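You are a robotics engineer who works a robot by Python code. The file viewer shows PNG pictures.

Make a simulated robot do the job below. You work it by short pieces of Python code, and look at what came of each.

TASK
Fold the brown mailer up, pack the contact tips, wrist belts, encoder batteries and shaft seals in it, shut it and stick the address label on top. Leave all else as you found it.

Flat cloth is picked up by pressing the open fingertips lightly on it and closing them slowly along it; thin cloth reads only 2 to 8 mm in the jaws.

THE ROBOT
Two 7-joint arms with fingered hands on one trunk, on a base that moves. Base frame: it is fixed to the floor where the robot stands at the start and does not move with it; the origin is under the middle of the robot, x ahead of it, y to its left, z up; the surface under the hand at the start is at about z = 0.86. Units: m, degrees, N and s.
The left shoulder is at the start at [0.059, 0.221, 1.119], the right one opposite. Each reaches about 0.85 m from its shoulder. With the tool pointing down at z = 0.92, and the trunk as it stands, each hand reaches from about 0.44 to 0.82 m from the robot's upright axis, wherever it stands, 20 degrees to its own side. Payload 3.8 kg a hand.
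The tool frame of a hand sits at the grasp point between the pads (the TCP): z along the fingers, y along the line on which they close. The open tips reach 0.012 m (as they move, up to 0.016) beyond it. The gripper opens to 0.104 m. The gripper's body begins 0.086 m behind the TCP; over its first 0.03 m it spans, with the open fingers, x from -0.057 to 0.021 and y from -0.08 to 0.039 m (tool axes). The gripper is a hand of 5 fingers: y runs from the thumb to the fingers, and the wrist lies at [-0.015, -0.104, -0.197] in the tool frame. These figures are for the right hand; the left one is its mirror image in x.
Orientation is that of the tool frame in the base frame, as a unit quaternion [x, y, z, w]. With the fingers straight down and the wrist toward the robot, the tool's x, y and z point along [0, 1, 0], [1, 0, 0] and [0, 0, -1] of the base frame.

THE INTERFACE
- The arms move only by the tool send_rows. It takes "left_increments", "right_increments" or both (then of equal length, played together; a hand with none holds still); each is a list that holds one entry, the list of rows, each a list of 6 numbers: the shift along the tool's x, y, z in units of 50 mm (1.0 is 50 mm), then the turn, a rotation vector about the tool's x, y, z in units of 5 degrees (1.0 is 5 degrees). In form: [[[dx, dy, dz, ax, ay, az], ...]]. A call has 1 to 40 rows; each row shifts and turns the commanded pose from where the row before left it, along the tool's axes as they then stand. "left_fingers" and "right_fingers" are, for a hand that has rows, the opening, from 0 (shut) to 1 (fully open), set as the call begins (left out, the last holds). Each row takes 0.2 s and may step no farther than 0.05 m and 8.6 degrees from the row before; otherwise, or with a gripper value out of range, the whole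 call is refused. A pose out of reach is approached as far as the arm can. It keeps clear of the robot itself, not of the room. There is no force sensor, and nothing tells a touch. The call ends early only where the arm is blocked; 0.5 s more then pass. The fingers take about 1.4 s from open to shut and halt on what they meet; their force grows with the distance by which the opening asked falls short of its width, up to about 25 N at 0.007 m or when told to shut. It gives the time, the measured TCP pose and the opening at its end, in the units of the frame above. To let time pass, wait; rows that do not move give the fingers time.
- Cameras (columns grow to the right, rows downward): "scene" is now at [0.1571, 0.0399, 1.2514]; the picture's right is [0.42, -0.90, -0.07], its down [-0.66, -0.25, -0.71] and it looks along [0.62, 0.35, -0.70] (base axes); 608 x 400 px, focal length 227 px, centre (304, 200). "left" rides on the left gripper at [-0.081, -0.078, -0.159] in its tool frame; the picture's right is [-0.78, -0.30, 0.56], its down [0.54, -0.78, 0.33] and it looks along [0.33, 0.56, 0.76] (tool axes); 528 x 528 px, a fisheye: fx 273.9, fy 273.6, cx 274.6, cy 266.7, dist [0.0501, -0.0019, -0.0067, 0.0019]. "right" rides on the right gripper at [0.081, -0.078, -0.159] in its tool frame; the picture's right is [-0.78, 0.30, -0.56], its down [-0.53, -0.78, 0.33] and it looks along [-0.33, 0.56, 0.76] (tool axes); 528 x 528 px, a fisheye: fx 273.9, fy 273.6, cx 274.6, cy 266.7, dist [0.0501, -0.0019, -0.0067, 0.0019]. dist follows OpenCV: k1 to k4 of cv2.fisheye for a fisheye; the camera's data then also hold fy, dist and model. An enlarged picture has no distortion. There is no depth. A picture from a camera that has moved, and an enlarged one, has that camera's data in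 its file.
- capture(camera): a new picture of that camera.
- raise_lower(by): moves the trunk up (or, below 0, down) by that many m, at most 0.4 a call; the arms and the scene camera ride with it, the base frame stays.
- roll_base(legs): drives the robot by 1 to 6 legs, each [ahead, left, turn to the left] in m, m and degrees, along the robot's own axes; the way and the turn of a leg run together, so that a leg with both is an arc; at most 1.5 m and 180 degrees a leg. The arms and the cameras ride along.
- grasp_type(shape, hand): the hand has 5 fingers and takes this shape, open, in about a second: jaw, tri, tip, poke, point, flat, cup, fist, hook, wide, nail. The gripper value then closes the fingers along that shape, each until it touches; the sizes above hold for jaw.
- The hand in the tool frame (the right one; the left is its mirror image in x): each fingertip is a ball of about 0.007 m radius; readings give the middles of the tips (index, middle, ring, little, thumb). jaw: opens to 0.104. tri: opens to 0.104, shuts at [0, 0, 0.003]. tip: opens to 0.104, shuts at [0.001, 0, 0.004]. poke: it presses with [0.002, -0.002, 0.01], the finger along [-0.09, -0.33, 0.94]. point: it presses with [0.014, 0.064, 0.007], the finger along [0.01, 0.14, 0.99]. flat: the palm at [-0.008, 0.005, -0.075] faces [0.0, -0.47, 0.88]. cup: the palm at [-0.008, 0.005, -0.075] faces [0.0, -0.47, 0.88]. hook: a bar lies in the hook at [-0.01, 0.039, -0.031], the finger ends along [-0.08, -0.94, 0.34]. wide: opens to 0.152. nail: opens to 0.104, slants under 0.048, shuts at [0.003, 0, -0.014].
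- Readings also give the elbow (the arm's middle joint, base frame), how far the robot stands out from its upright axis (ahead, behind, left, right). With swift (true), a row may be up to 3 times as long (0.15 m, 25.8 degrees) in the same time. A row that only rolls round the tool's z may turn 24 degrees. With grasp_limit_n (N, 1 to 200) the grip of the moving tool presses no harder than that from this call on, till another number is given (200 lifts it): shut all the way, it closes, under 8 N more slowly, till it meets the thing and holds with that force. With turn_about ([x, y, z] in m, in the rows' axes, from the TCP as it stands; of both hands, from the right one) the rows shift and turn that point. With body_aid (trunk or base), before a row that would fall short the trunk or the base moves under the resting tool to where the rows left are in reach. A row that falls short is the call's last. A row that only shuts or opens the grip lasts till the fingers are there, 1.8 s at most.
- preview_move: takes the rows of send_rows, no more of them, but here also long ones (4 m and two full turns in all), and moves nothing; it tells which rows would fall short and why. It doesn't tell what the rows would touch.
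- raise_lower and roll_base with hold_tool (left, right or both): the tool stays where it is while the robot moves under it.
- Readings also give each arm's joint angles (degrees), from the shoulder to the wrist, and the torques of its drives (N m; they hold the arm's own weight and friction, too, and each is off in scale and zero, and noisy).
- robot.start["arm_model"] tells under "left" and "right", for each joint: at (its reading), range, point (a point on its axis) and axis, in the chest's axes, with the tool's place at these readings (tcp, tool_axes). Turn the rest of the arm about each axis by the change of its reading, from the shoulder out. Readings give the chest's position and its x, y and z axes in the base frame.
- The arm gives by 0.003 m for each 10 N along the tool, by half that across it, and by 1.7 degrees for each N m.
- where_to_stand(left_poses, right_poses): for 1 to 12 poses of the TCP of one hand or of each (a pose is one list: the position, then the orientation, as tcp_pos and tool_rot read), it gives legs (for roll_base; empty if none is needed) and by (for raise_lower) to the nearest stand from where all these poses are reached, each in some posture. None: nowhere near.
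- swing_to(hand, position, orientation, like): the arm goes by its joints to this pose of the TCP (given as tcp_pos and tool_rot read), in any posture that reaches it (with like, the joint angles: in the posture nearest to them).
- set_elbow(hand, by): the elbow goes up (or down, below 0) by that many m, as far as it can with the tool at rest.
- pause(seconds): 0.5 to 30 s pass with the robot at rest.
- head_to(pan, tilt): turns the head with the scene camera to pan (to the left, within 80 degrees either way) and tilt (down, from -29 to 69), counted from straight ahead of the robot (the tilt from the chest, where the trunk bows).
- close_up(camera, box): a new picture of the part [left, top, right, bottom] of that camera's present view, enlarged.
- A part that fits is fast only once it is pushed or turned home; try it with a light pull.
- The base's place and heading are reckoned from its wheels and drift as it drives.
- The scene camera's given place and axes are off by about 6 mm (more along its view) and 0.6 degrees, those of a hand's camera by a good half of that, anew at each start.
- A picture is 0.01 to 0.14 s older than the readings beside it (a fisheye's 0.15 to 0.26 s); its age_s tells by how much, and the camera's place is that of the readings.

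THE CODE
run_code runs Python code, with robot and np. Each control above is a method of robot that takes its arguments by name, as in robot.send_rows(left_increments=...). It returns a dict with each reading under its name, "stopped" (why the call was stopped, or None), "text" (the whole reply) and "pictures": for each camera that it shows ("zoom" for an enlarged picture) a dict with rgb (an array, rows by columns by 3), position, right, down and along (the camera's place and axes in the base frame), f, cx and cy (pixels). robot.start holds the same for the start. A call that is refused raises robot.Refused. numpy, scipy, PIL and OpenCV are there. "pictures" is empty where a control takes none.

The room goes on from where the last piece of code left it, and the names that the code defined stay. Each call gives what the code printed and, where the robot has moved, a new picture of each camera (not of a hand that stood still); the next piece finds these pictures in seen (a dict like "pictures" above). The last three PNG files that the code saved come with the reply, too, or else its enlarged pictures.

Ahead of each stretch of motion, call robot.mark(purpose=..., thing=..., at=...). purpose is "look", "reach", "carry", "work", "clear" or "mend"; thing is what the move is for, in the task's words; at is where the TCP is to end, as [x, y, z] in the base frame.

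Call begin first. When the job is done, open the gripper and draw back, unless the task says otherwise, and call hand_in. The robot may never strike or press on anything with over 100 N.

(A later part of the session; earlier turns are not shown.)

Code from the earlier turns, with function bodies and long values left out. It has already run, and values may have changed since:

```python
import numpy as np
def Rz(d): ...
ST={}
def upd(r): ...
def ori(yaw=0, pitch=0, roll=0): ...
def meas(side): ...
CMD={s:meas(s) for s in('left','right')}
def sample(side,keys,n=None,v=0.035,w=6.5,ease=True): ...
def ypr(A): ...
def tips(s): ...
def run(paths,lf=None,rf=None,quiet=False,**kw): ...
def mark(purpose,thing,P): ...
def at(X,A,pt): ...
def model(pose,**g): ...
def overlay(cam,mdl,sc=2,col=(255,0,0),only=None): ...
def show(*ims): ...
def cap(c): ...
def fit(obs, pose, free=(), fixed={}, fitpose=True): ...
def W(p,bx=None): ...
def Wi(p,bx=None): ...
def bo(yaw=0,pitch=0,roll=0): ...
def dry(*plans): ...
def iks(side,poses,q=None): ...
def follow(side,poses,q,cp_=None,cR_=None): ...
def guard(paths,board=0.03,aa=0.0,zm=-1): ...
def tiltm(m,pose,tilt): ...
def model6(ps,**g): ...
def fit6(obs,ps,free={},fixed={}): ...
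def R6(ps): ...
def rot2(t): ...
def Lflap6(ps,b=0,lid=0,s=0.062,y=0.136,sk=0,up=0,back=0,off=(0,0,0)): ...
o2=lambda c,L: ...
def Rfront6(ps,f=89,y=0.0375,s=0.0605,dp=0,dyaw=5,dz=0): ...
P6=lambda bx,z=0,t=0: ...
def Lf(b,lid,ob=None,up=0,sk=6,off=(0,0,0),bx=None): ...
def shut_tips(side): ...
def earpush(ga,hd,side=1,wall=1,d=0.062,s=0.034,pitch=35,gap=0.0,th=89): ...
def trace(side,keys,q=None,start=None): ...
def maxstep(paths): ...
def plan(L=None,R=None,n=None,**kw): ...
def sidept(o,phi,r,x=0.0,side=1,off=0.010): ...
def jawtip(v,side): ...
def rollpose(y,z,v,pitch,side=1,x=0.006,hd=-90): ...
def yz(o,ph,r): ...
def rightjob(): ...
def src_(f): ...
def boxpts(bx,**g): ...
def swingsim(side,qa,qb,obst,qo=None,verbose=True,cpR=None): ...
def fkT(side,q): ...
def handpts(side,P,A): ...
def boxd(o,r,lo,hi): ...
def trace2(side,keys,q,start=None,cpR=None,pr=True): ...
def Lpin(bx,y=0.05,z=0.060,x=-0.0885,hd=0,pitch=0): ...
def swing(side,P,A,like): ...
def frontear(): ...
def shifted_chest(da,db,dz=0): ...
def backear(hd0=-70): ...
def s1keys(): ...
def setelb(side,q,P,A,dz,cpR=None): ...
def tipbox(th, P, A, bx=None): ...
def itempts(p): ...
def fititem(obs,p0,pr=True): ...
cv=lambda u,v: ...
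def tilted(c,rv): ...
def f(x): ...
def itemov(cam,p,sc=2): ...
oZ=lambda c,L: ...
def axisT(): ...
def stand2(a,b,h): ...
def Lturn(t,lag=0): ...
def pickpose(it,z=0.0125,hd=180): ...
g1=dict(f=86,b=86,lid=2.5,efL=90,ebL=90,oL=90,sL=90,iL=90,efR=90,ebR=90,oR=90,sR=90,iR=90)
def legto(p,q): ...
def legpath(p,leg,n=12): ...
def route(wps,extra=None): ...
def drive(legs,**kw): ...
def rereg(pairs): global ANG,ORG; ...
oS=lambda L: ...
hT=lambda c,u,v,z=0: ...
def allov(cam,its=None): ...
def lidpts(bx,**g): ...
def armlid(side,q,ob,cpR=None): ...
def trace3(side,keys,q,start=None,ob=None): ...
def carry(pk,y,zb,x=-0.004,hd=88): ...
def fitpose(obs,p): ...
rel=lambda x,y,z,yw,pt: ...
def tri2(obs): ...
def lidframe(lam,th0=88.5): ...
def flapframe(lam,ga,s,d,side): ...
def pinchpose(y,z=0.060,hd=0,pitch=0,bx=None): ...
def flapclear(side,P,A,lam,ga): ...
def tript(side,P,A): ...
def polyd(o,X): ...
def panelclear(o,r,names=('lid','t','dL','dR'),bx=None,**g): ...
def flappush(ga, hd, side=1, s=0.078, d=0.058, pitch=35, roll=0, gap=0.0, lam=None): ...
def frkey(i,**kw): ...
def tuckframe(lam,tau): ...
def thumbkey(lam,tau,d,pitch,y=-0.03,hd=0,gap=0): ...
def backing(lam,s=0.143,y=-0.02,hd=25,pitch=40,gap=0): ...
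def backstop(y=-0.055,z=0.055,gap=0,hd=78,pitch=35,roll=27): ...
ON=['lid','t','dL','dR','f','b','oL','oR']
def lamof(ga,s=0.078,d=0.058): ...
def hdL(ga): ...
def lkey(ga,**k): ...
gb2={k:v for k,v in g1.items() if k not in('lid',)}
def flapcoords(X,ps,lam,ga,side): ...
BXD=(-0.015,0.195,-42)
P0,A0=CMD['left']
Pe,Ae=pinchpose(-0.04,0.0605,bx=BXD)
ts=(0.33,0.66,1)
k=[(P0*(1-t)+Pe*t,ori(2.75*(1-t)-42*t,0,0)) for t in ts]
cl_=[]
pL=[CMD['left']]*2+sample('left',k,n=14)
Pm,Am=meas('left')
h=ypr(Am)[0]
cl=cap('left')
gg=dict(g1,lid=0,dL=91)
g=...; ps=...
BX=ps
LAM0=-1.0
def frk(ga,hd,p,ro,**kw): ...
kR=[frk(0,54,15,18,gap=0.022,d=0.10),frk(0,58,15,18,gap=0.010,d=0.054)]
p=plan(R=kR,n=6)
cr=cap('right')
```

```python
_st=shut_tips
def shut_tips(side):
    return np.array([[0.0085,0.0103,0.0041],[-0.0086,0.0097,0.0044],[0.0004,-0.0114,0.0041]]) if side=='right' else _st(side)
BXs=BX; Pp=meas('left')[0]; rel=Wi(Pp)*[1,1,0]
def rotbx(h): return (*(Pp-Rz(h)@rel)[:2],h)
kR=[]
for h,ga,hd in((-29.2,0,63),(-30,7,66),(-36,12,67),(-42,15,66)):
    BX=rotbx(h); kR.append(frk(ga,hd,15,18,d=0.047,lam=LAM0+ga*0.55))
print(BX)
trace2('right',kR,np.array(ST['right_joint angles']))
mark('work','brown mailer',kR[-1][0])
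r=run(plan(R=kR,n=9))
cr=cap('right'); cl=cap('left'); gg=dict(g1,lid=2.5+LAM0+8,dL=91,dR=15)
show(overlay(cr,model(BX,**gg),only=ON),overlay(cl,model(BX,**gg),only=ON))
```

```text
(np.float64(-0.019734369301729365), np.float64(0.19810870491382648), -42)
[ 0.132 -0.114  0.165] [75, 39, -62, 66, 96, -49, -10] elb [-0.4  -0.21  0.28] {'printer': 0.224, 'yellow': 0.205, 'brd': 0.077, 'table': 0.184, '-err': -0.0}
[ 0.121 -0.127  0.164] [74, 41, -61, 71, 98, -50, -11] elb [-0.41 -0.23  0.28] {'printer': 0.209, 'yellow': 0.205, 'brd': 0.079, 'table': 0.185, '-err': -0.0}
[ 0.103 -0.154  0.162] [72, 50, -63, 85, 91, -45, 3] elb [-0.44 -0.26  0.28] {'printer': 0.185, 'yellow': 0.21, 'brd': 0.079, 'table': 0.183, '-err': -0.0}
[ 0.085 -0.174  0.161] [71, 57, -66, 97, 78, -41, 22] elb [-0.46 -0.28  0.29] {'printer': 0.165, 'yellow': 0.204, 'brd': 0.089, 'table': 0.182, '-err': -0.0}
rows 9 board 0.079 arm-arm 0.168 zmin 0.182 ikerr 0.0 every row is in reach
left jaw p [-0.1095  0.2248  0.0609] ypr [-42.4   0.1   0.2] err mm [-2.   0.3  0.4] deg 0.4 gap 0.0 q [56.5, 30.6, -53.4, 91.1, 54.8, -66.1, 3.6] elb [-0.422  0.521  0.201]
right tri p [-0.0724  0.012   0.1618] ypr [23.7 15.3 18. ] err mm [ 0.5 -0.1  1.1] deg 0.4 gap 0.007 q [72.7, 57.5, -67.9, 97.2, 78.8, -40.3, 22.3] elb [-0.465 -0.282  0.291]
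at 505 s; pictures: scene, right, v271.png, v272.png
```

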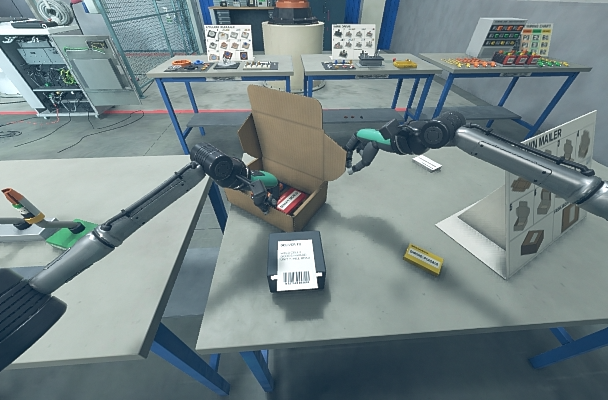

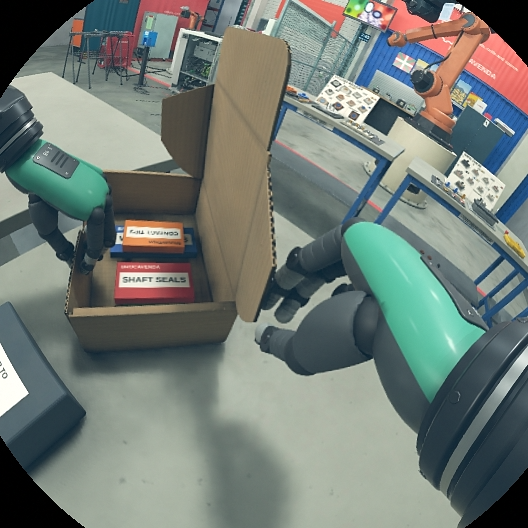

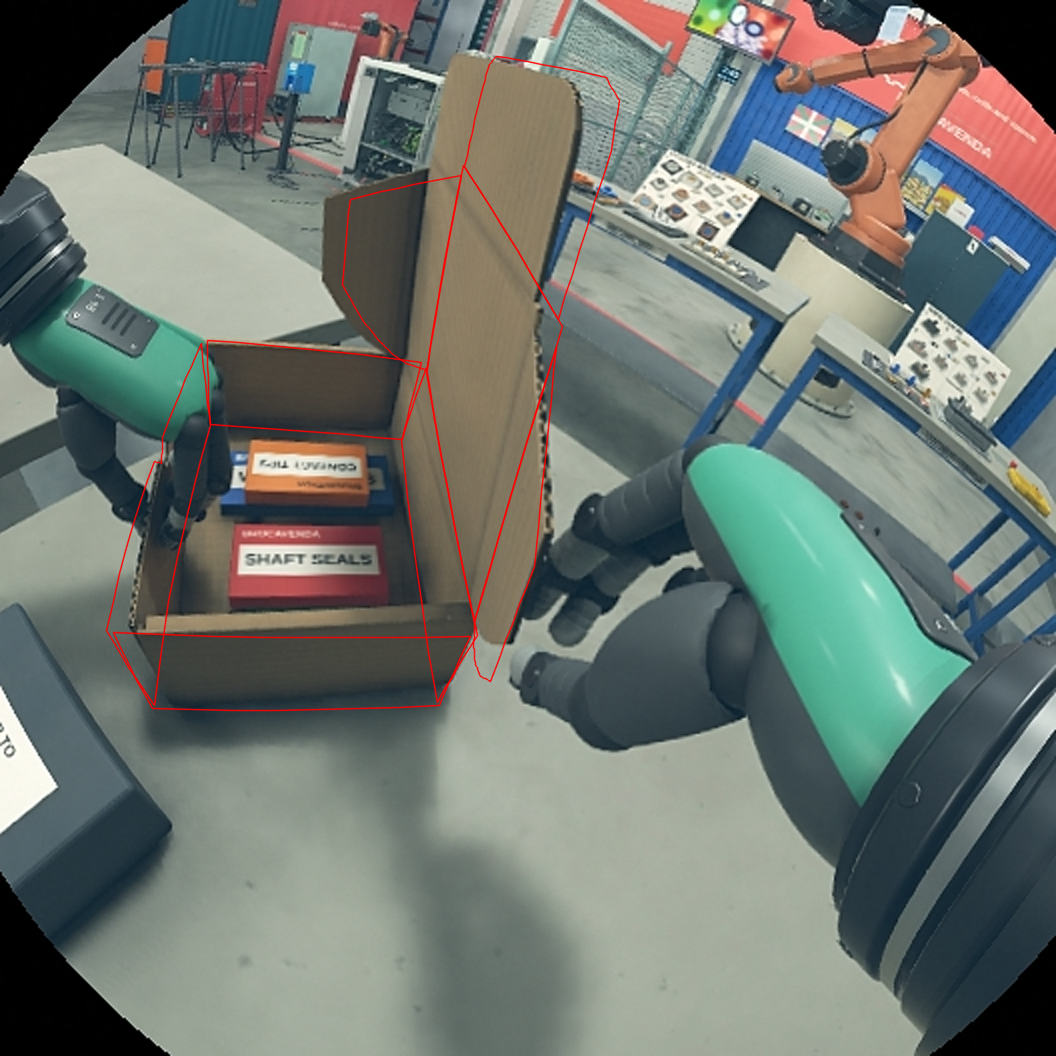

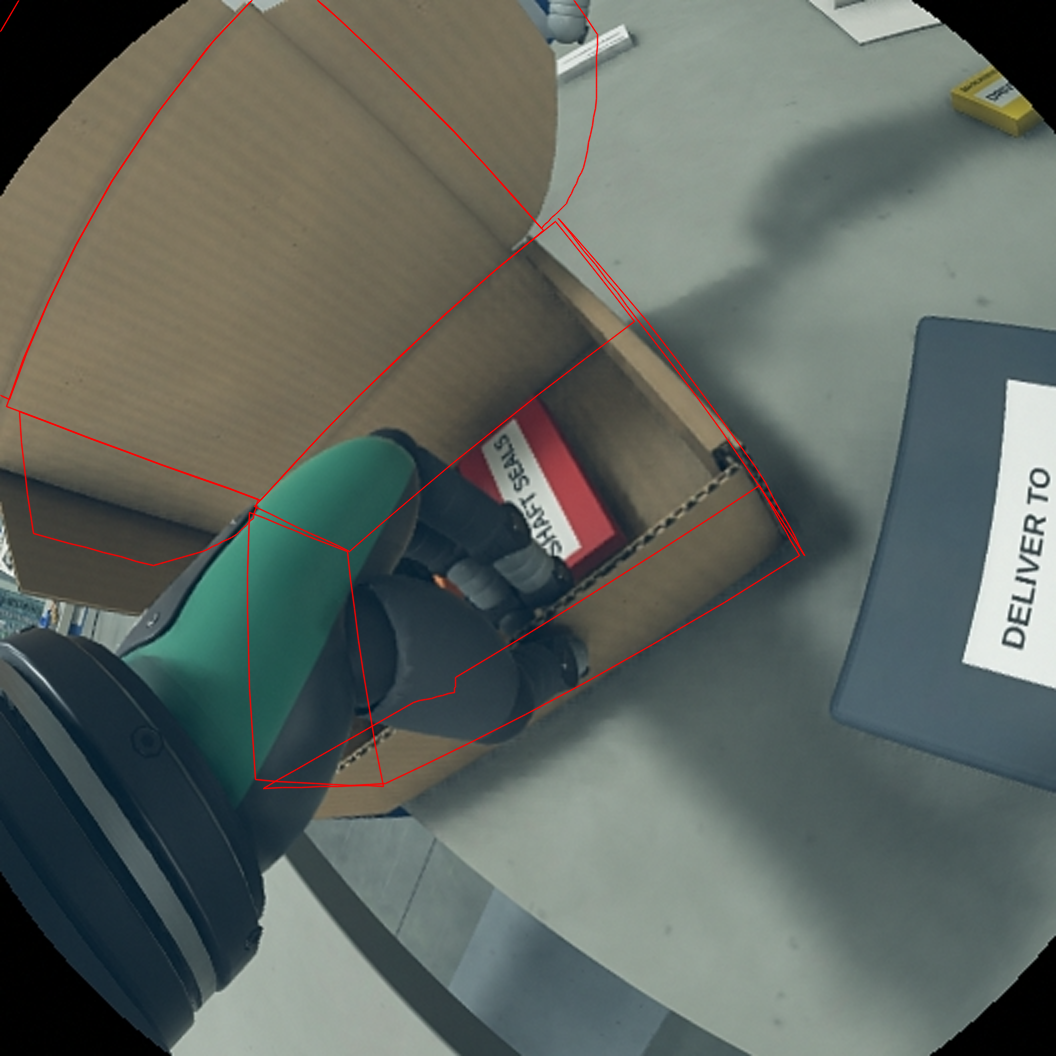

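```python
ps,g=fit(o2(cl,[('f',6,742,466),('dR',0,513,249),('dL',5,20,590)])+o2(cr,[('dR',5,545,555),('dR',4,508,643),('dL',5,326,200),('lid',2,430,165),('lid',3,535,299),('f',6,133,627),('dR',0,472,605),('dL',0,405,360)]),(-0.018,0.208,-35),{'lid':12,'dR':20},fixed=dict(gb2,dL=91))
show(overlay(cr,model(ps,**g),only=ON),overlay(cl,model(ps,**g),only=ON))
print([flapcoords(x,ps,g['lid']-2.5,g['dR'],-1) for x in tips('right')]); print(Wi(meas('left')[0],ps))
```

```text
pose [ -0.0173   0.2069 -37.4425] {'f': 86.0, 'b': 86.0, 'efL': 90.0, 'ebL': 90.0, 'oL': 90.0, 'sL': 90.0, 'iL': 90.0, 'efR': 90.0, 'ebR': 90.0, 'oR': 90.0, 'sR': 90.0, 'iR': 90.0, 'dL': 91.0, 'lid': 12.5, 'dR': 12.4} res mm [1.7 2.4 6.1 5.7 1.9 4.1 6.8 3.5 6.7 5.9 3.8]
[array([ 0.0831,  0.0554, -0.0052]), array([ 0.0748,  0.0614, -0.0192]), array([ 0.1185,  0.099 , -0.0474]), array([ 0.1186,  0.1063, -0.0582]), array([ 0.0765,  0.0784, -0.0038])]
[-0.0842 -0.0418  0.0609]
at 505 s; pictures: v273.png, v274.png
```

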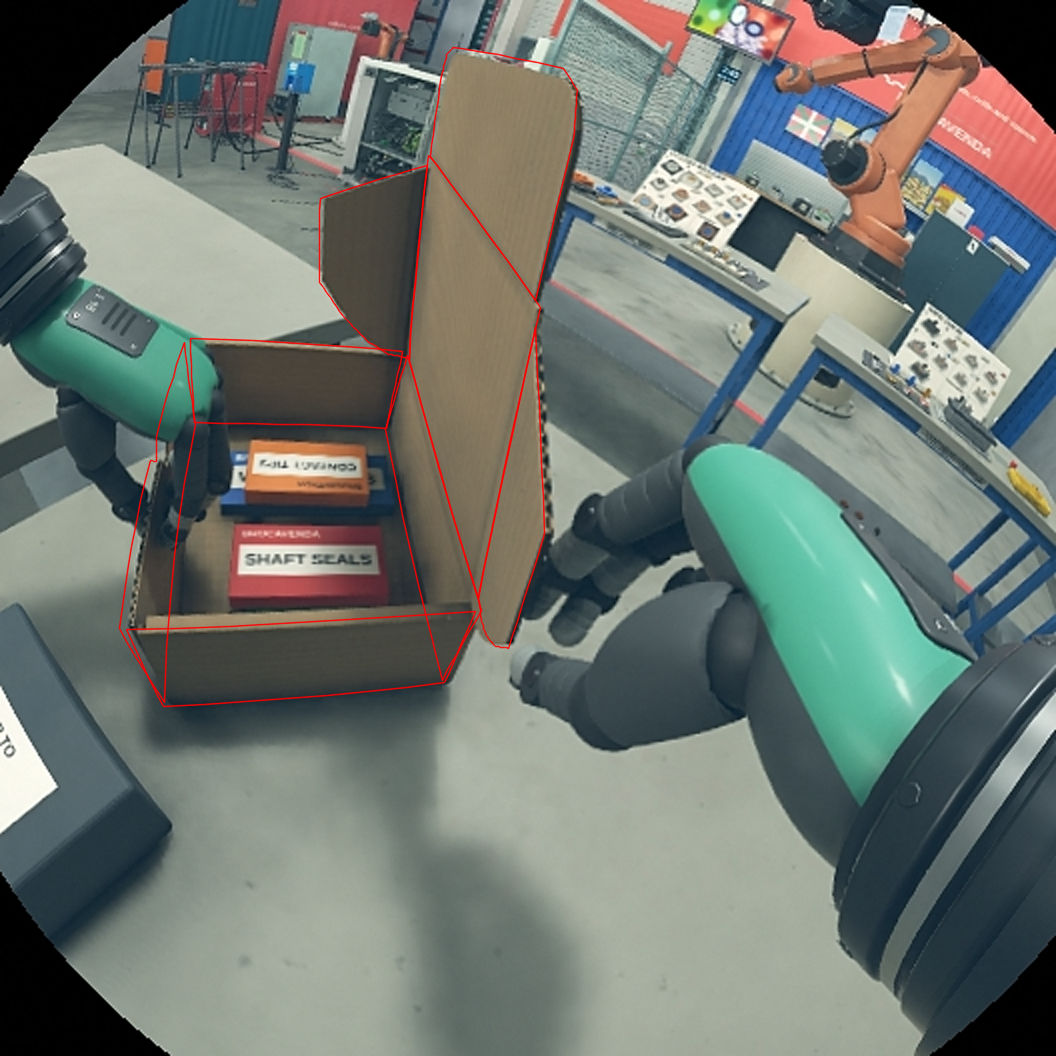

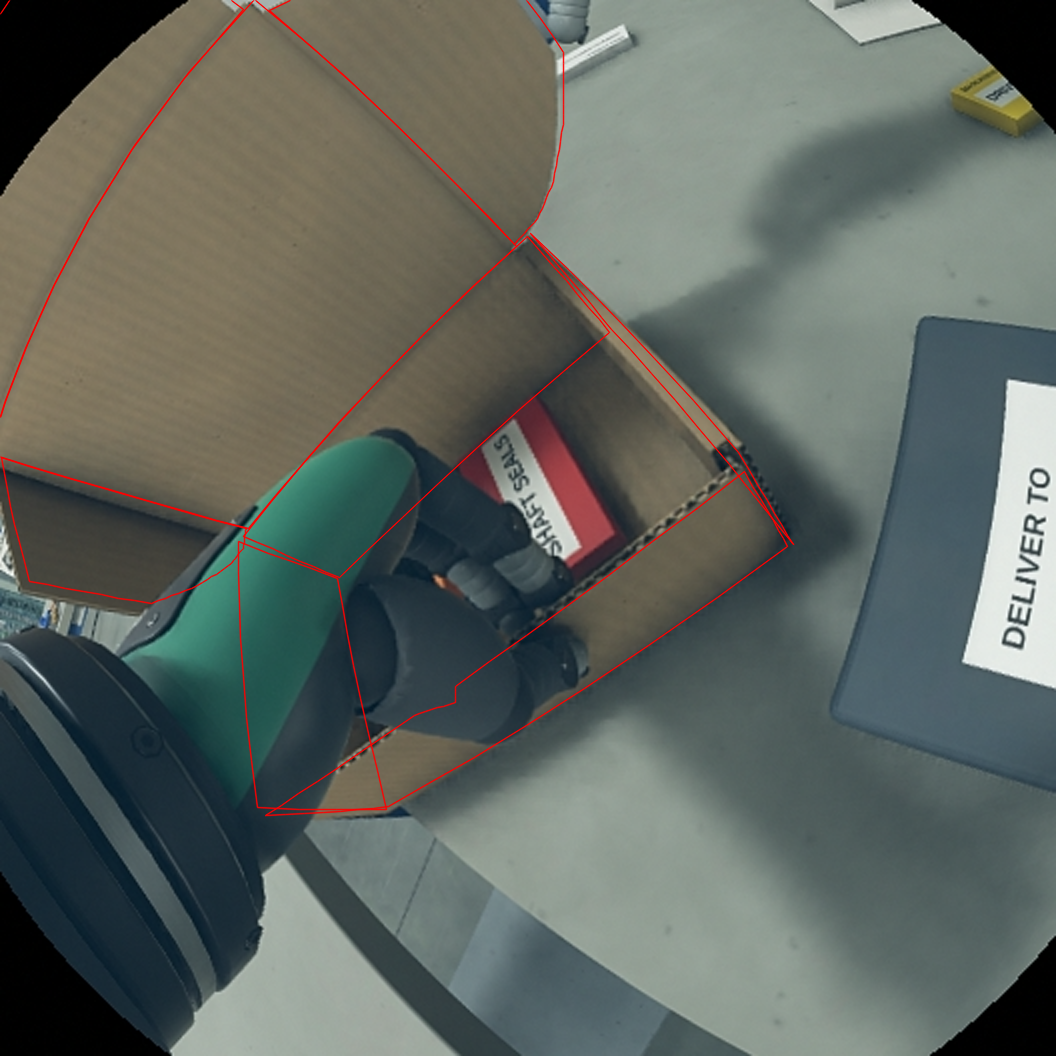

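```python
BX=ps
IDX=np.array([0.0085,0.0103,0.0041])
def ridx(ga,lam,hd,p,ro,d=0.054,s=0.082,gap=0):
    X,n,es,ed=flapframe(lam,ga,s,d,-1); return at(W(X-n*(0.0075+gap)),bo(hd,p,ro),IDX)
sched=[(25,14,58,17,18),(50,13,55,20,16),(75,9,52,25,15),(95,6,50,28,14),(115,2.5,47,31,12),(133,0,44,33,11),(150,-3,42,34,10)]
kR=[ridx(*x) for x in sched]
q=trace2('right',kR,np.array(ST['right_joint angles']))
print([round(panelclear(*tript('right',*k),lid=2.5+x[1],dL=91,dR=x[0])*1000) for k,x in zip(kR,sched)])
p=plan(R=kR,aa=-0.05)
```

```text
[ 0.06  -0.185  0.158] [71, 59, -69, 103, 67, -38, 36] elb [-0.47 -0.29  0.29] {'printer': 0.151, 'yellow': 0.2, 'brd': 0.109, 'table': 0.178, '-err': -0.0}
[ 0.04  -0.174  0.154] [68, 58, -68, 110, 49, -40, 53] elb [-0.47 -0.29  0.28] {'printer': 0.132, 'yellow': 0.199, 'brd': 0.13, 'table': 0.174, '-err': -0.0}
[ 0.03  -0.155  0.154] [64, 55, -67, 113, 31, -44, 66] elb [-0.46 -0.27  0.26] {'printer': 0.121, 'yellow': 0.2, 'brd': 0.155, 'table': 0.172, '-err': -0.0}
[ 0.029 -0.136  0.157] [63, 50, -66, 112, 22, -47, 71] elb [-0.45 -0.26  0.25] {'printer': 0.118, 'yellow': 0.197, 'brd': 0.168, 'table': 0.172, '-err': -0.0}
[ 0.035 -0.117  0.16 ] [63, 45, -66, 109, 14, -52, 74] elb [-0.44 -0.24  0.24] {'printer': 0.119, 'yellow': 0.187, 'brd': 0.16, 'table': 0.171, '-err': -0.0}
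[ 0.045 -0.101  0.162] [63, 41, -66, 106, 8, -55, 76] elb [-0.43 -0.22  0.23] {'printer': 0.125, 'yellow': 0.173, 'brd': 0.151, 'table': 0.163, '-err': -0.0}
[ 0.06  -0.089  0.163] [64, 38, -66, 102, 6, -56, 77] elb [-0.42 -0.21  0.23] {'printer': 0.129, 'yellow': 0.167, 'brd': 0.147, 'table': 0.161, '-err': -0.0}
[11, 10, 9, 9, 9, 10, 1]
rows 6 board 0.122 arm-arm 0.016 zmin 0.163 ikerr 0.0 every row is in reach
at 505 s; pictures: scene
```

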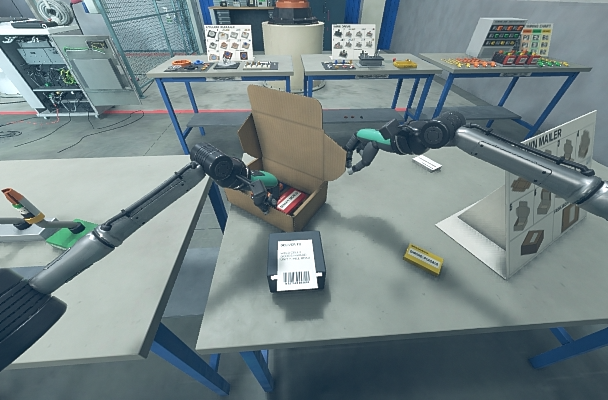

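```python
mark('work','brown mailer',kR[4][0])
P,A=CMD['left']
pR=sample('right',kR[:5],n=10)
pL=[(P-[0,0,0.004],A)]+[(P-[0,0,0.008],A)]*12; pR=[CMD['right']]*3+pR
r=run(guard({'left':pL,'right':pR},aa=-0.01))
cr=cap('right'); cl=cap('left'); gg=dict(g1,lid=5,dL=91,dR=115)
show(overlay(cr,model(BX,**gg),only=ON),overlay(cl,model(BX,**gg),only=ON))
```

```text
rows 13 board 0.104 arm-arm 0.038 zmin 0.087 ikerr 0.0 every row is in reach
left jaw p [-0.1089  0.2244  0.0608] ypr [-42.5   0.6   0.4] err mm [-1.3 -0.1  8.3] deg 0.9 gap 0.0 q [56.3, 30.5, -53.4, 90.7, 54.7, -65.4, 3.2] elb [-0.419  0.52   0.199]
right tri p [-0.0624  0.0932  0.1616] ypr [ 9.5 31.  12.3] err mm [-1.6  0.4  1.6] deg 0.3 gap 0.0068 q [62.9, 45.4, -66.1, 109.3, 14.3, -51.7, 74.4] elb [-0.437 -0.24   0.241]
at 508 s; pictures: scene, right, v275.png, v276.png
```

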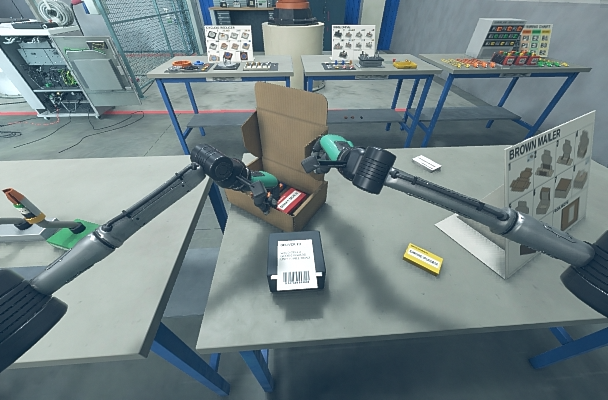

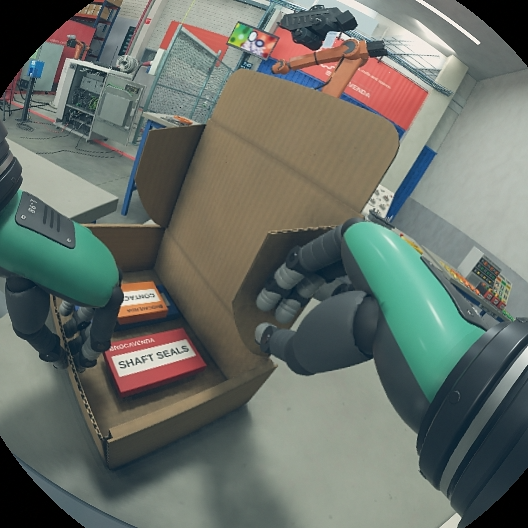

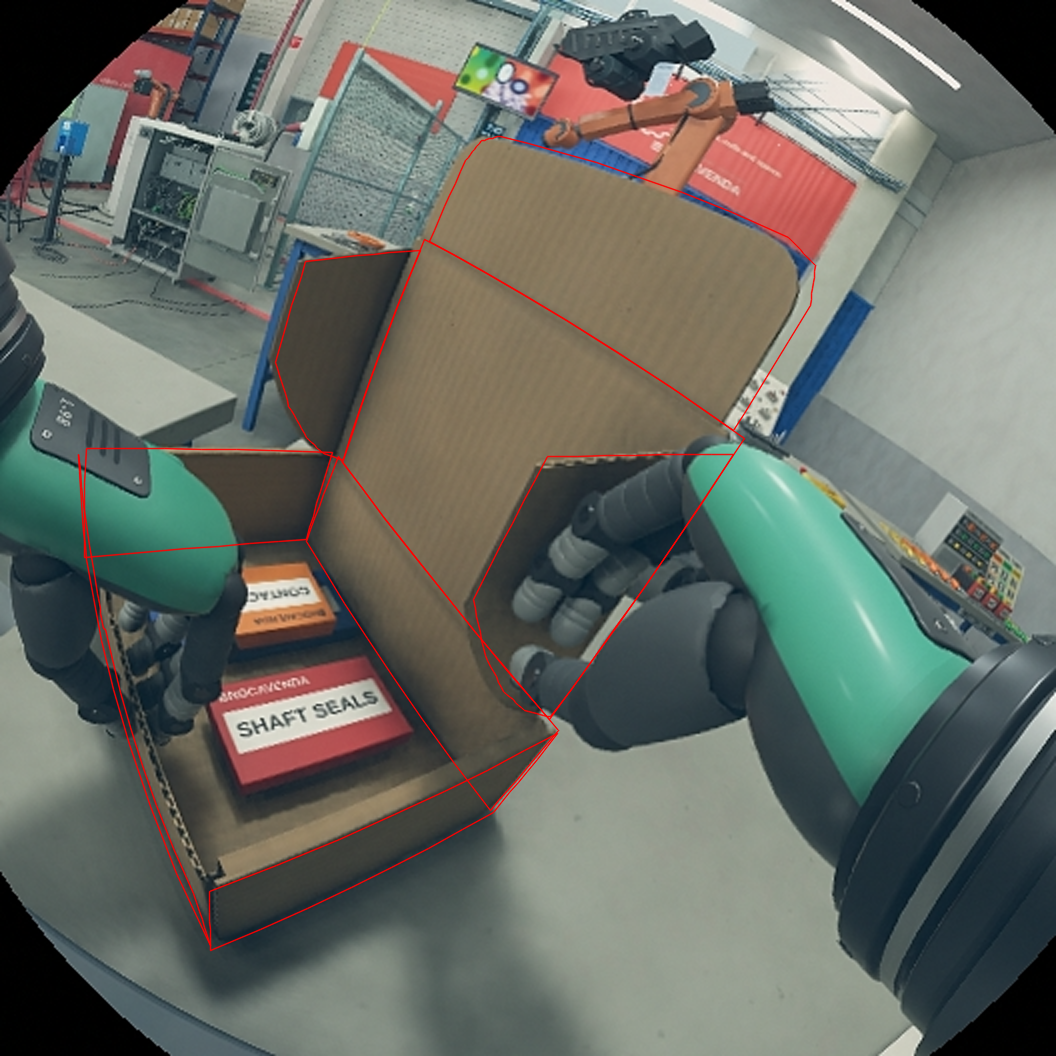

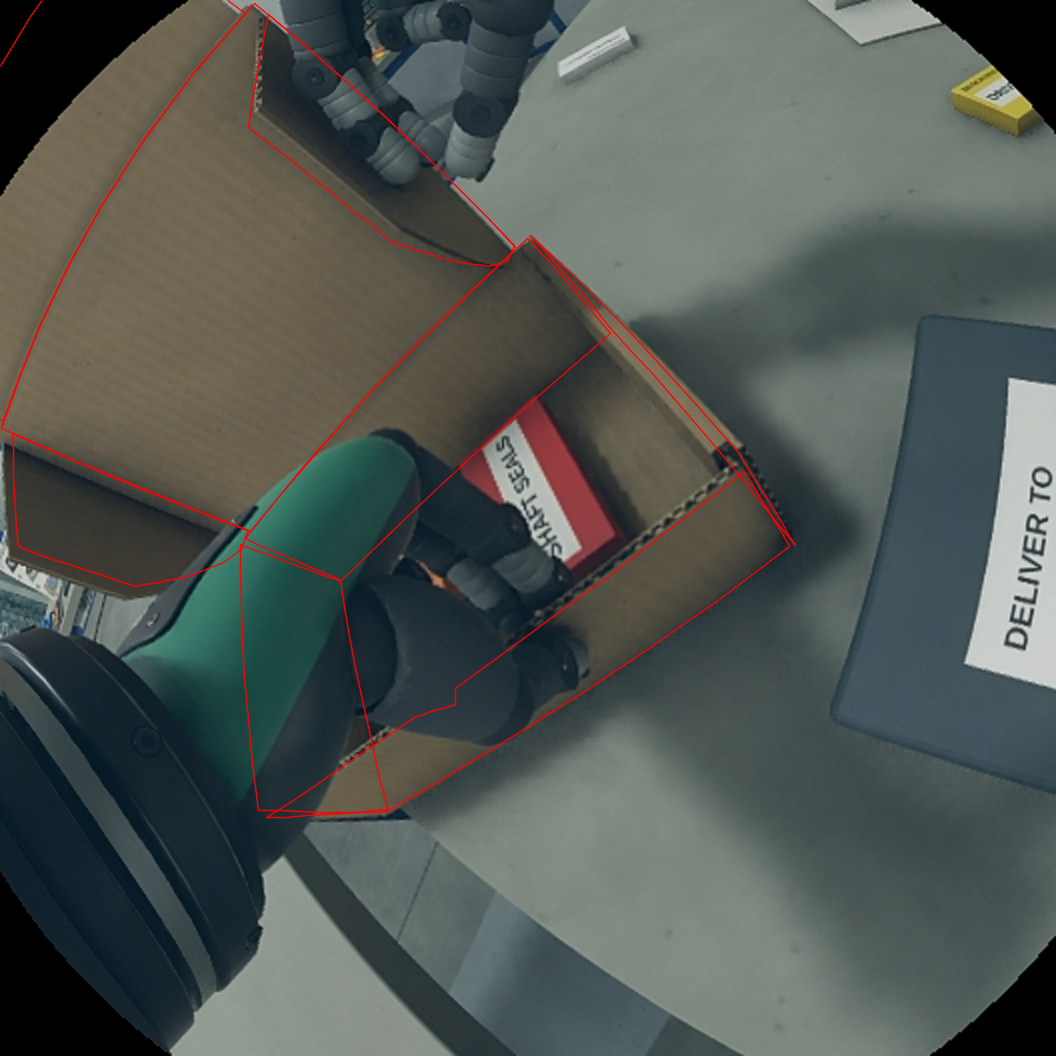

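```python
kR=[ridx(135,0,44,33,11),ridx(154,-4,41,34,10)]
mark('work','brown mailer',kR[-1][0])
r=run(plan(R=kR,n=6,aa=-0.005))
cr=cap('right'); cl=cap('left'); gg=dict(g1,lid=-1.5,dL=91,dR=150)
show(overlay(cr,model(BX,**gg),only=ON),overlay(cl,model(BX,**gg),only=ON))
```

```text
rows 6 board 0.148 arm-arm 0.02 zmin 0.162 ikerr 0.0001 every row is in reach
left jaw p [-0.1085  0.2239  0.0606] ypr [-42.4   0.4   0.3] err mm [-1.  -0.6  8.1] deg 0.6 gap 0.0 q [56.3, 30.5, -53.4, 90.6, 54.7, -65.4, 3.2] elb [-0.423  0.519  0.198]
right tri p [-0.0215  0.0988  0.165 ] ypr [ 3.4 34.3 10.3] err mm [-2.1 -0.2  1.6] deg 0.5 gap 0.0074 q [63.4, 36.7, -65.8, 100.5, 5.2, -56.3, 77.0] elb [-0.412 -0.204  0.231]
at 509 s; pictures: scene, right, v277.png, v278.png
```

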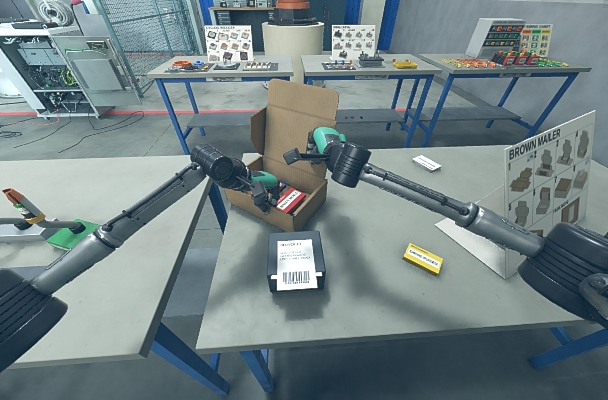

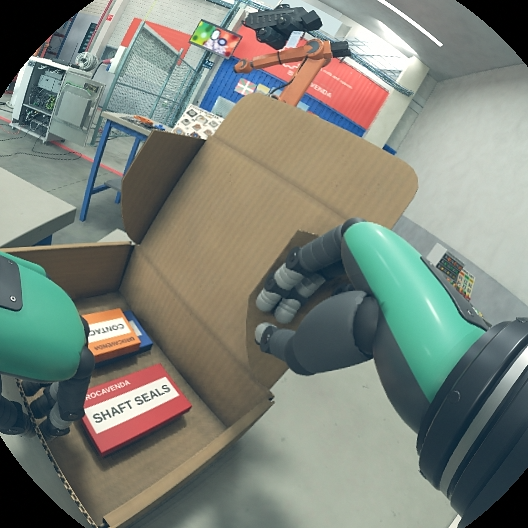

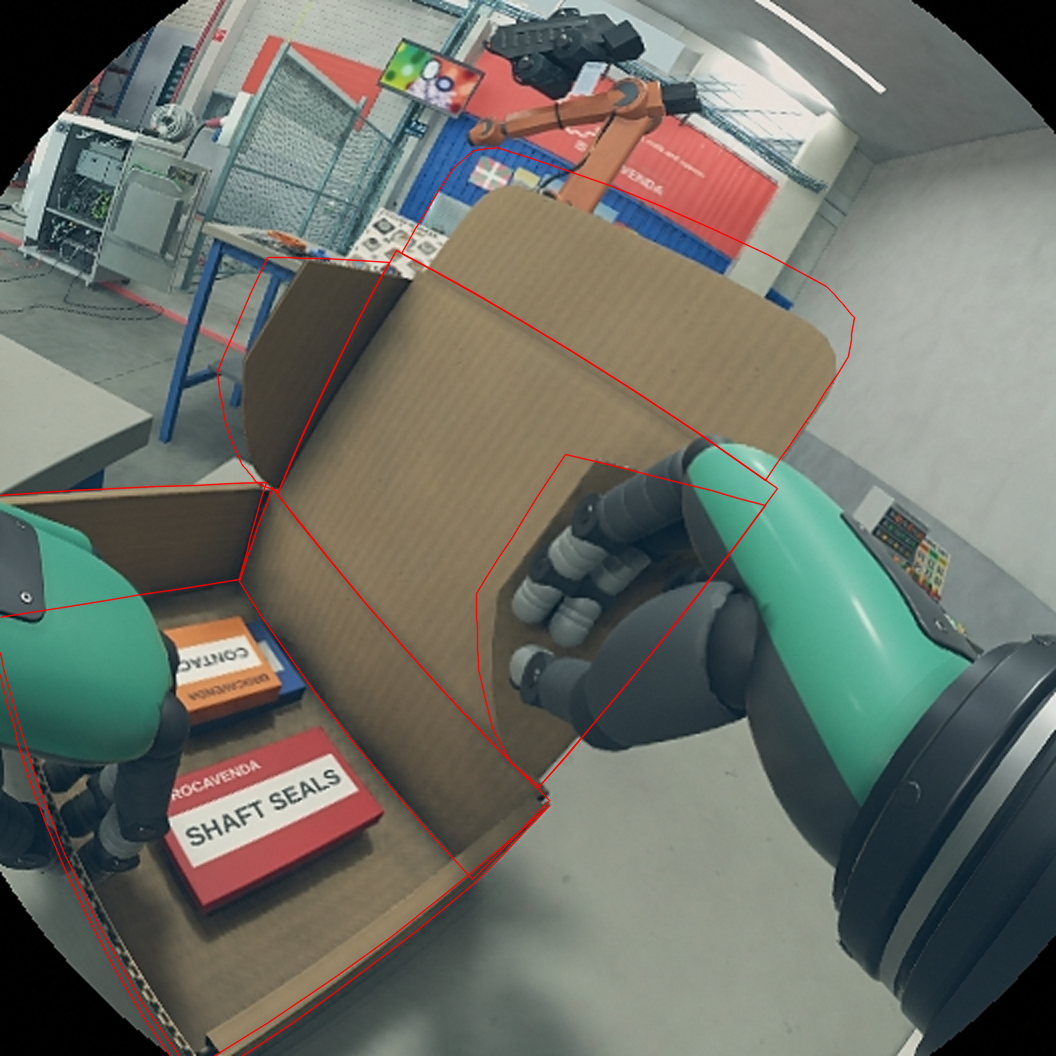

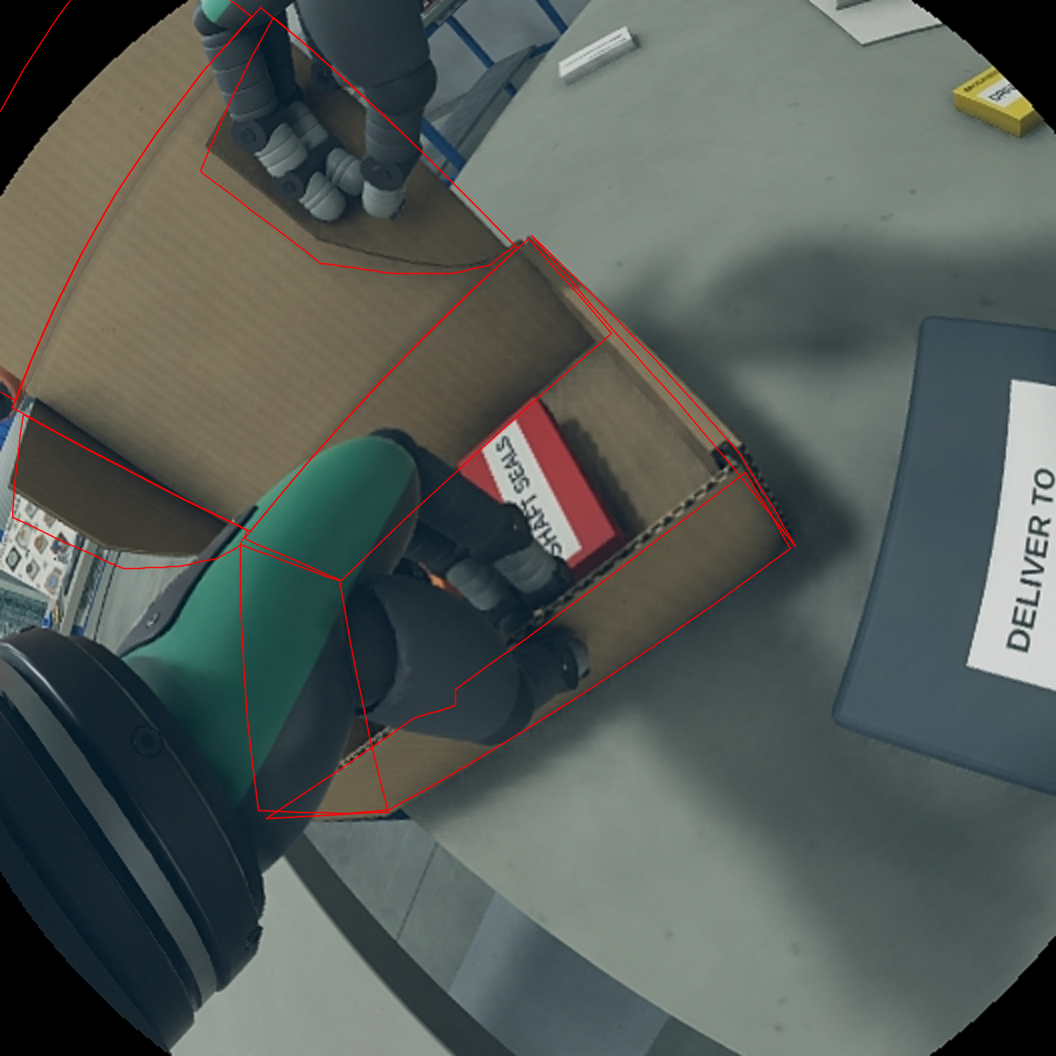

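```python
BXf=(BX[0],BX[1]+0.001,-37.0)
ps,g=fit(o2(cl,[('dR',5,207,145),('dR',4,318,238),('dL',5,10,483),('dR',0,513,249)])+o2(cr,[('dR',5,598,461),('dR',4,497,595),('dL',5,303,261),('lid',2,415,275),('dR',0,540,790),('dL',0,273,487)]),BXf,{'lid':-8,'dR':140,'dL':91},fixed=gb2)
show(overlay(cl,model(ps,**g),only=ON))
print([flapcoords(x,ps,g['lid']-2.5,g['dR'],-1) for x in tips('right')])
```

```text
pose [ -0.0204   0.208  -36.5706] {'f': 86.0, 'b': 86.0, 'efL': 90.0, 'ebL': 90.0, 'oL': 90.0, 'sL': 90.0, 'iL': 90.0, 'efR': 90.0, 'ebR': 90.0, 'oR': 90.0, 'sR': 90.0, 'iR': 90.0, 'lid': -10.6, 'dR': 138.7, 'dL': 92.9} res mm [0.1 1.9 0.5 1.2 1.9 0.3 3.7 4.8 1.9 3. ]
[array([ 0.0781,  0.0618, -0.0039]), array([ 0.0776,  0.0446, -0.0052]), array([ 0.1073,  0.0283, -0.0578]), array([ 0.1095,  0.017 , -0.0639]), array([ 0.0629,  0.0539, -0.0194])]
at 509 s; pictures: v279.png
```

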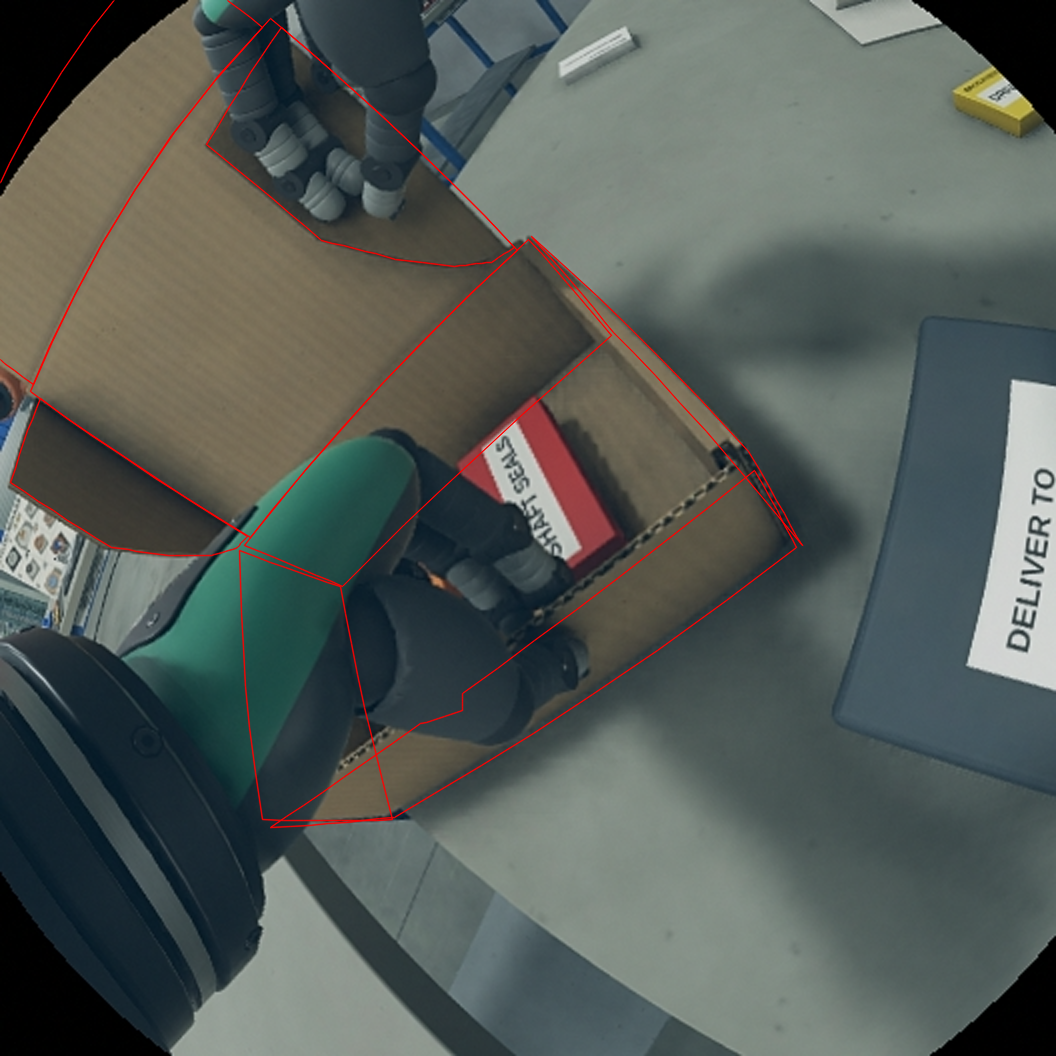

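```python
P,A=CMD['right']
k=(P+Rz(BX[2])@np.array([0.005,0.009,0]),A)
r=run(plan(R=[k],n=3,aa=-0.005),quiet=True)
cl=cap('left'); show(overlay(cl,model(ps,**dict(g,dR=147)),only=ON))
cl_a=cl
```

```text
rows 3 board 0.147 arm-arm 0.022 zmin 0.16 ikerr 0.0001 every row is in reach
at 510 s; pictures: scene, right, v280.png
```

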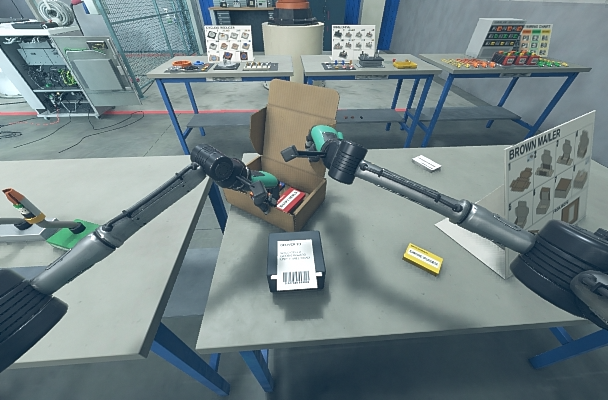

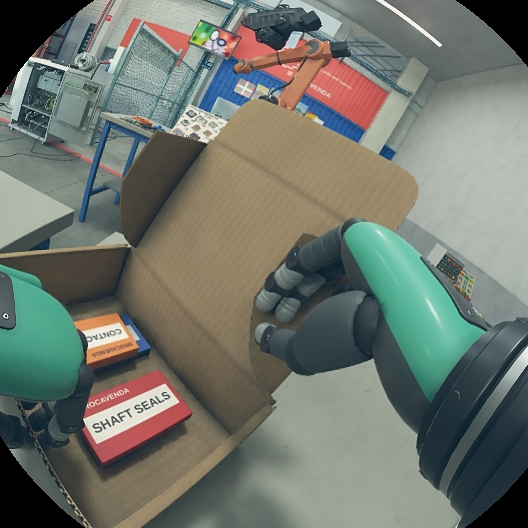

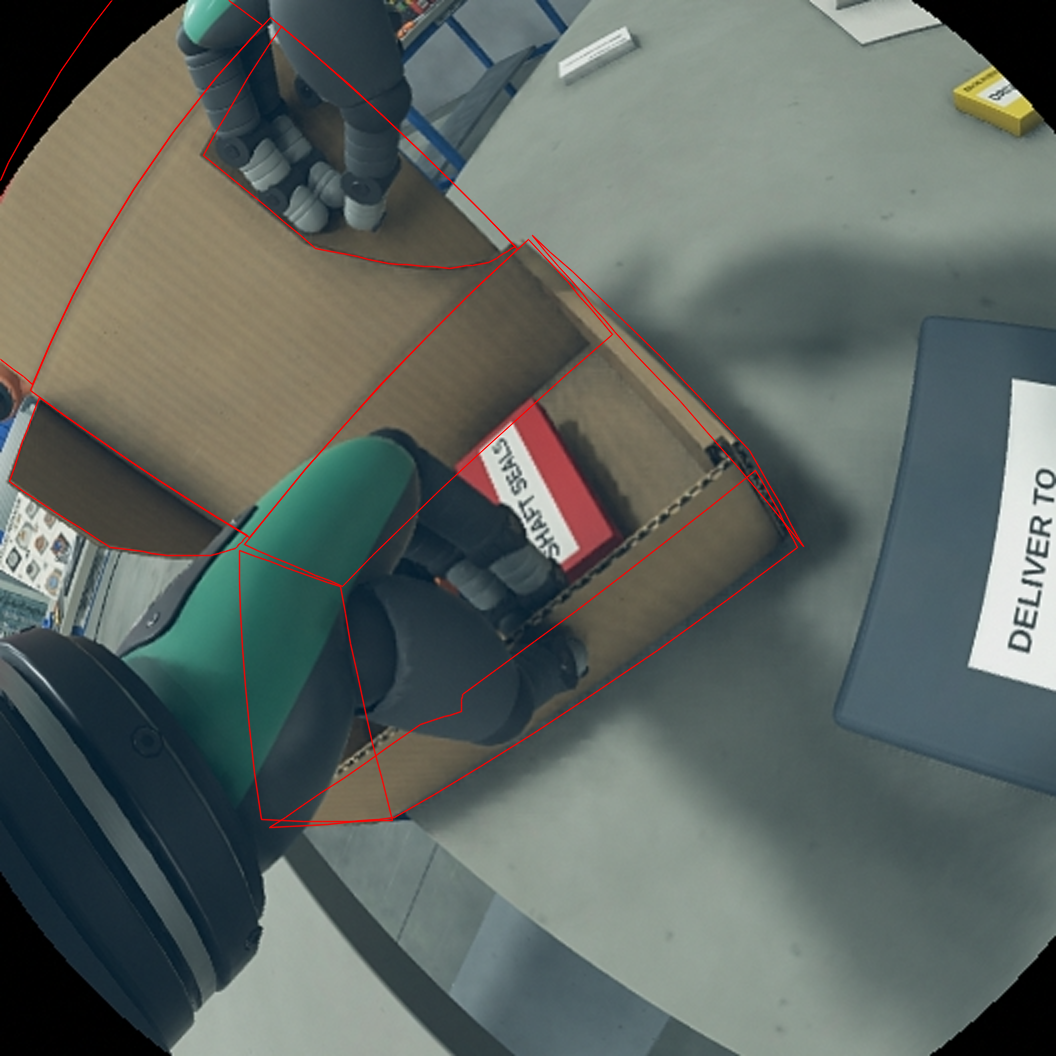

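```python
BX=(-0.018,0.2095,-36.2)
kR=[ridx(125,-5,44,33,11),ridx(95,0,46,32,10,gap=0.002),(W([0.0,-0.165,0.162]),bo(46,33,6)),(W([-0.045,-0.20,0.16]),bo(46,35,2))]
trace2('right',kR,np.array(ST['right_joint angles']))
mark('clear','brown mailer',kR[-1][0])
r=run(plan(R=kR,n=9,aa=-0.005))
cr=cap('right'); cl=cap('left'); gg=dict(g1,lid=0,dL=92,dR=95)
show(overlay(cr,model(BX,**gg),only=ON),overlay(cl,model(BX,**gg),only=ON))
```

```text
[ 0.048 -0.108  0.166] [63, 42, -65, 106, 11, -53, 74] elb [-0.43 -0.23  0.23] {'printer': 0.133, 'yellow': 0.166, 'brd': 0.148, 'table': 0.161, '-err': -0.0}
[ 0.036 -0.138  0.162] [61, 48, -65, 112, 13, -52, 73] elb [-0.45 -0.25  0.24] {'printer': 0.121, 'yellow': 0.182, 'brd': 0.158, 'table': 0.167, '-err': -0.0}
[-0.    -0.165  0.162] [59, 52, -66, 123, 8, -58, 75] elb [-0.47 -0.27  0.24] {'printer': 0.101, 'yellow': 0.193, 'brd': 0.173, 'table': 0.175, '-err': -0.0}
[-0.045 -0.2    0.16 ] [55, 57, -68, 135, 0, -66, 77] elb [-0.49 -0.28  0.24] {'printer': 0.078, 'yellow': 0.201, 'brd': 0.187, 'table': 0.174, '-err': -0.0}
rows 9 board 0.149 arm-arm 0.023 zmin 0.161 ikerr 0.0 every row is in reach
left jaw p [-0.1079  0.2226  0.0598] ypr [-42.2   0.4   0.3] err mm [-0.4 -1.9  7.3] deg 0.6 gap 0.0 q [56.3, 30.5, -53.4, 90.7, 54.7, -65.4, 3.2] elb [-0.42   0.519  0.2  ]
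right tri p [-0.1741  0.0729  0.1607] ypr [ 9.7 35.1  2.2] err mm [-1.6 -1.8  0.7] deg 0.3 gap 0.0079 q [55.0, 57.4, -68.0, 135.0, -0.6, -65.6, 77.5] elb [-0.488 -0.283  0.243]
at 512 s; pictures: scene, right, v281.png, v282.png
```

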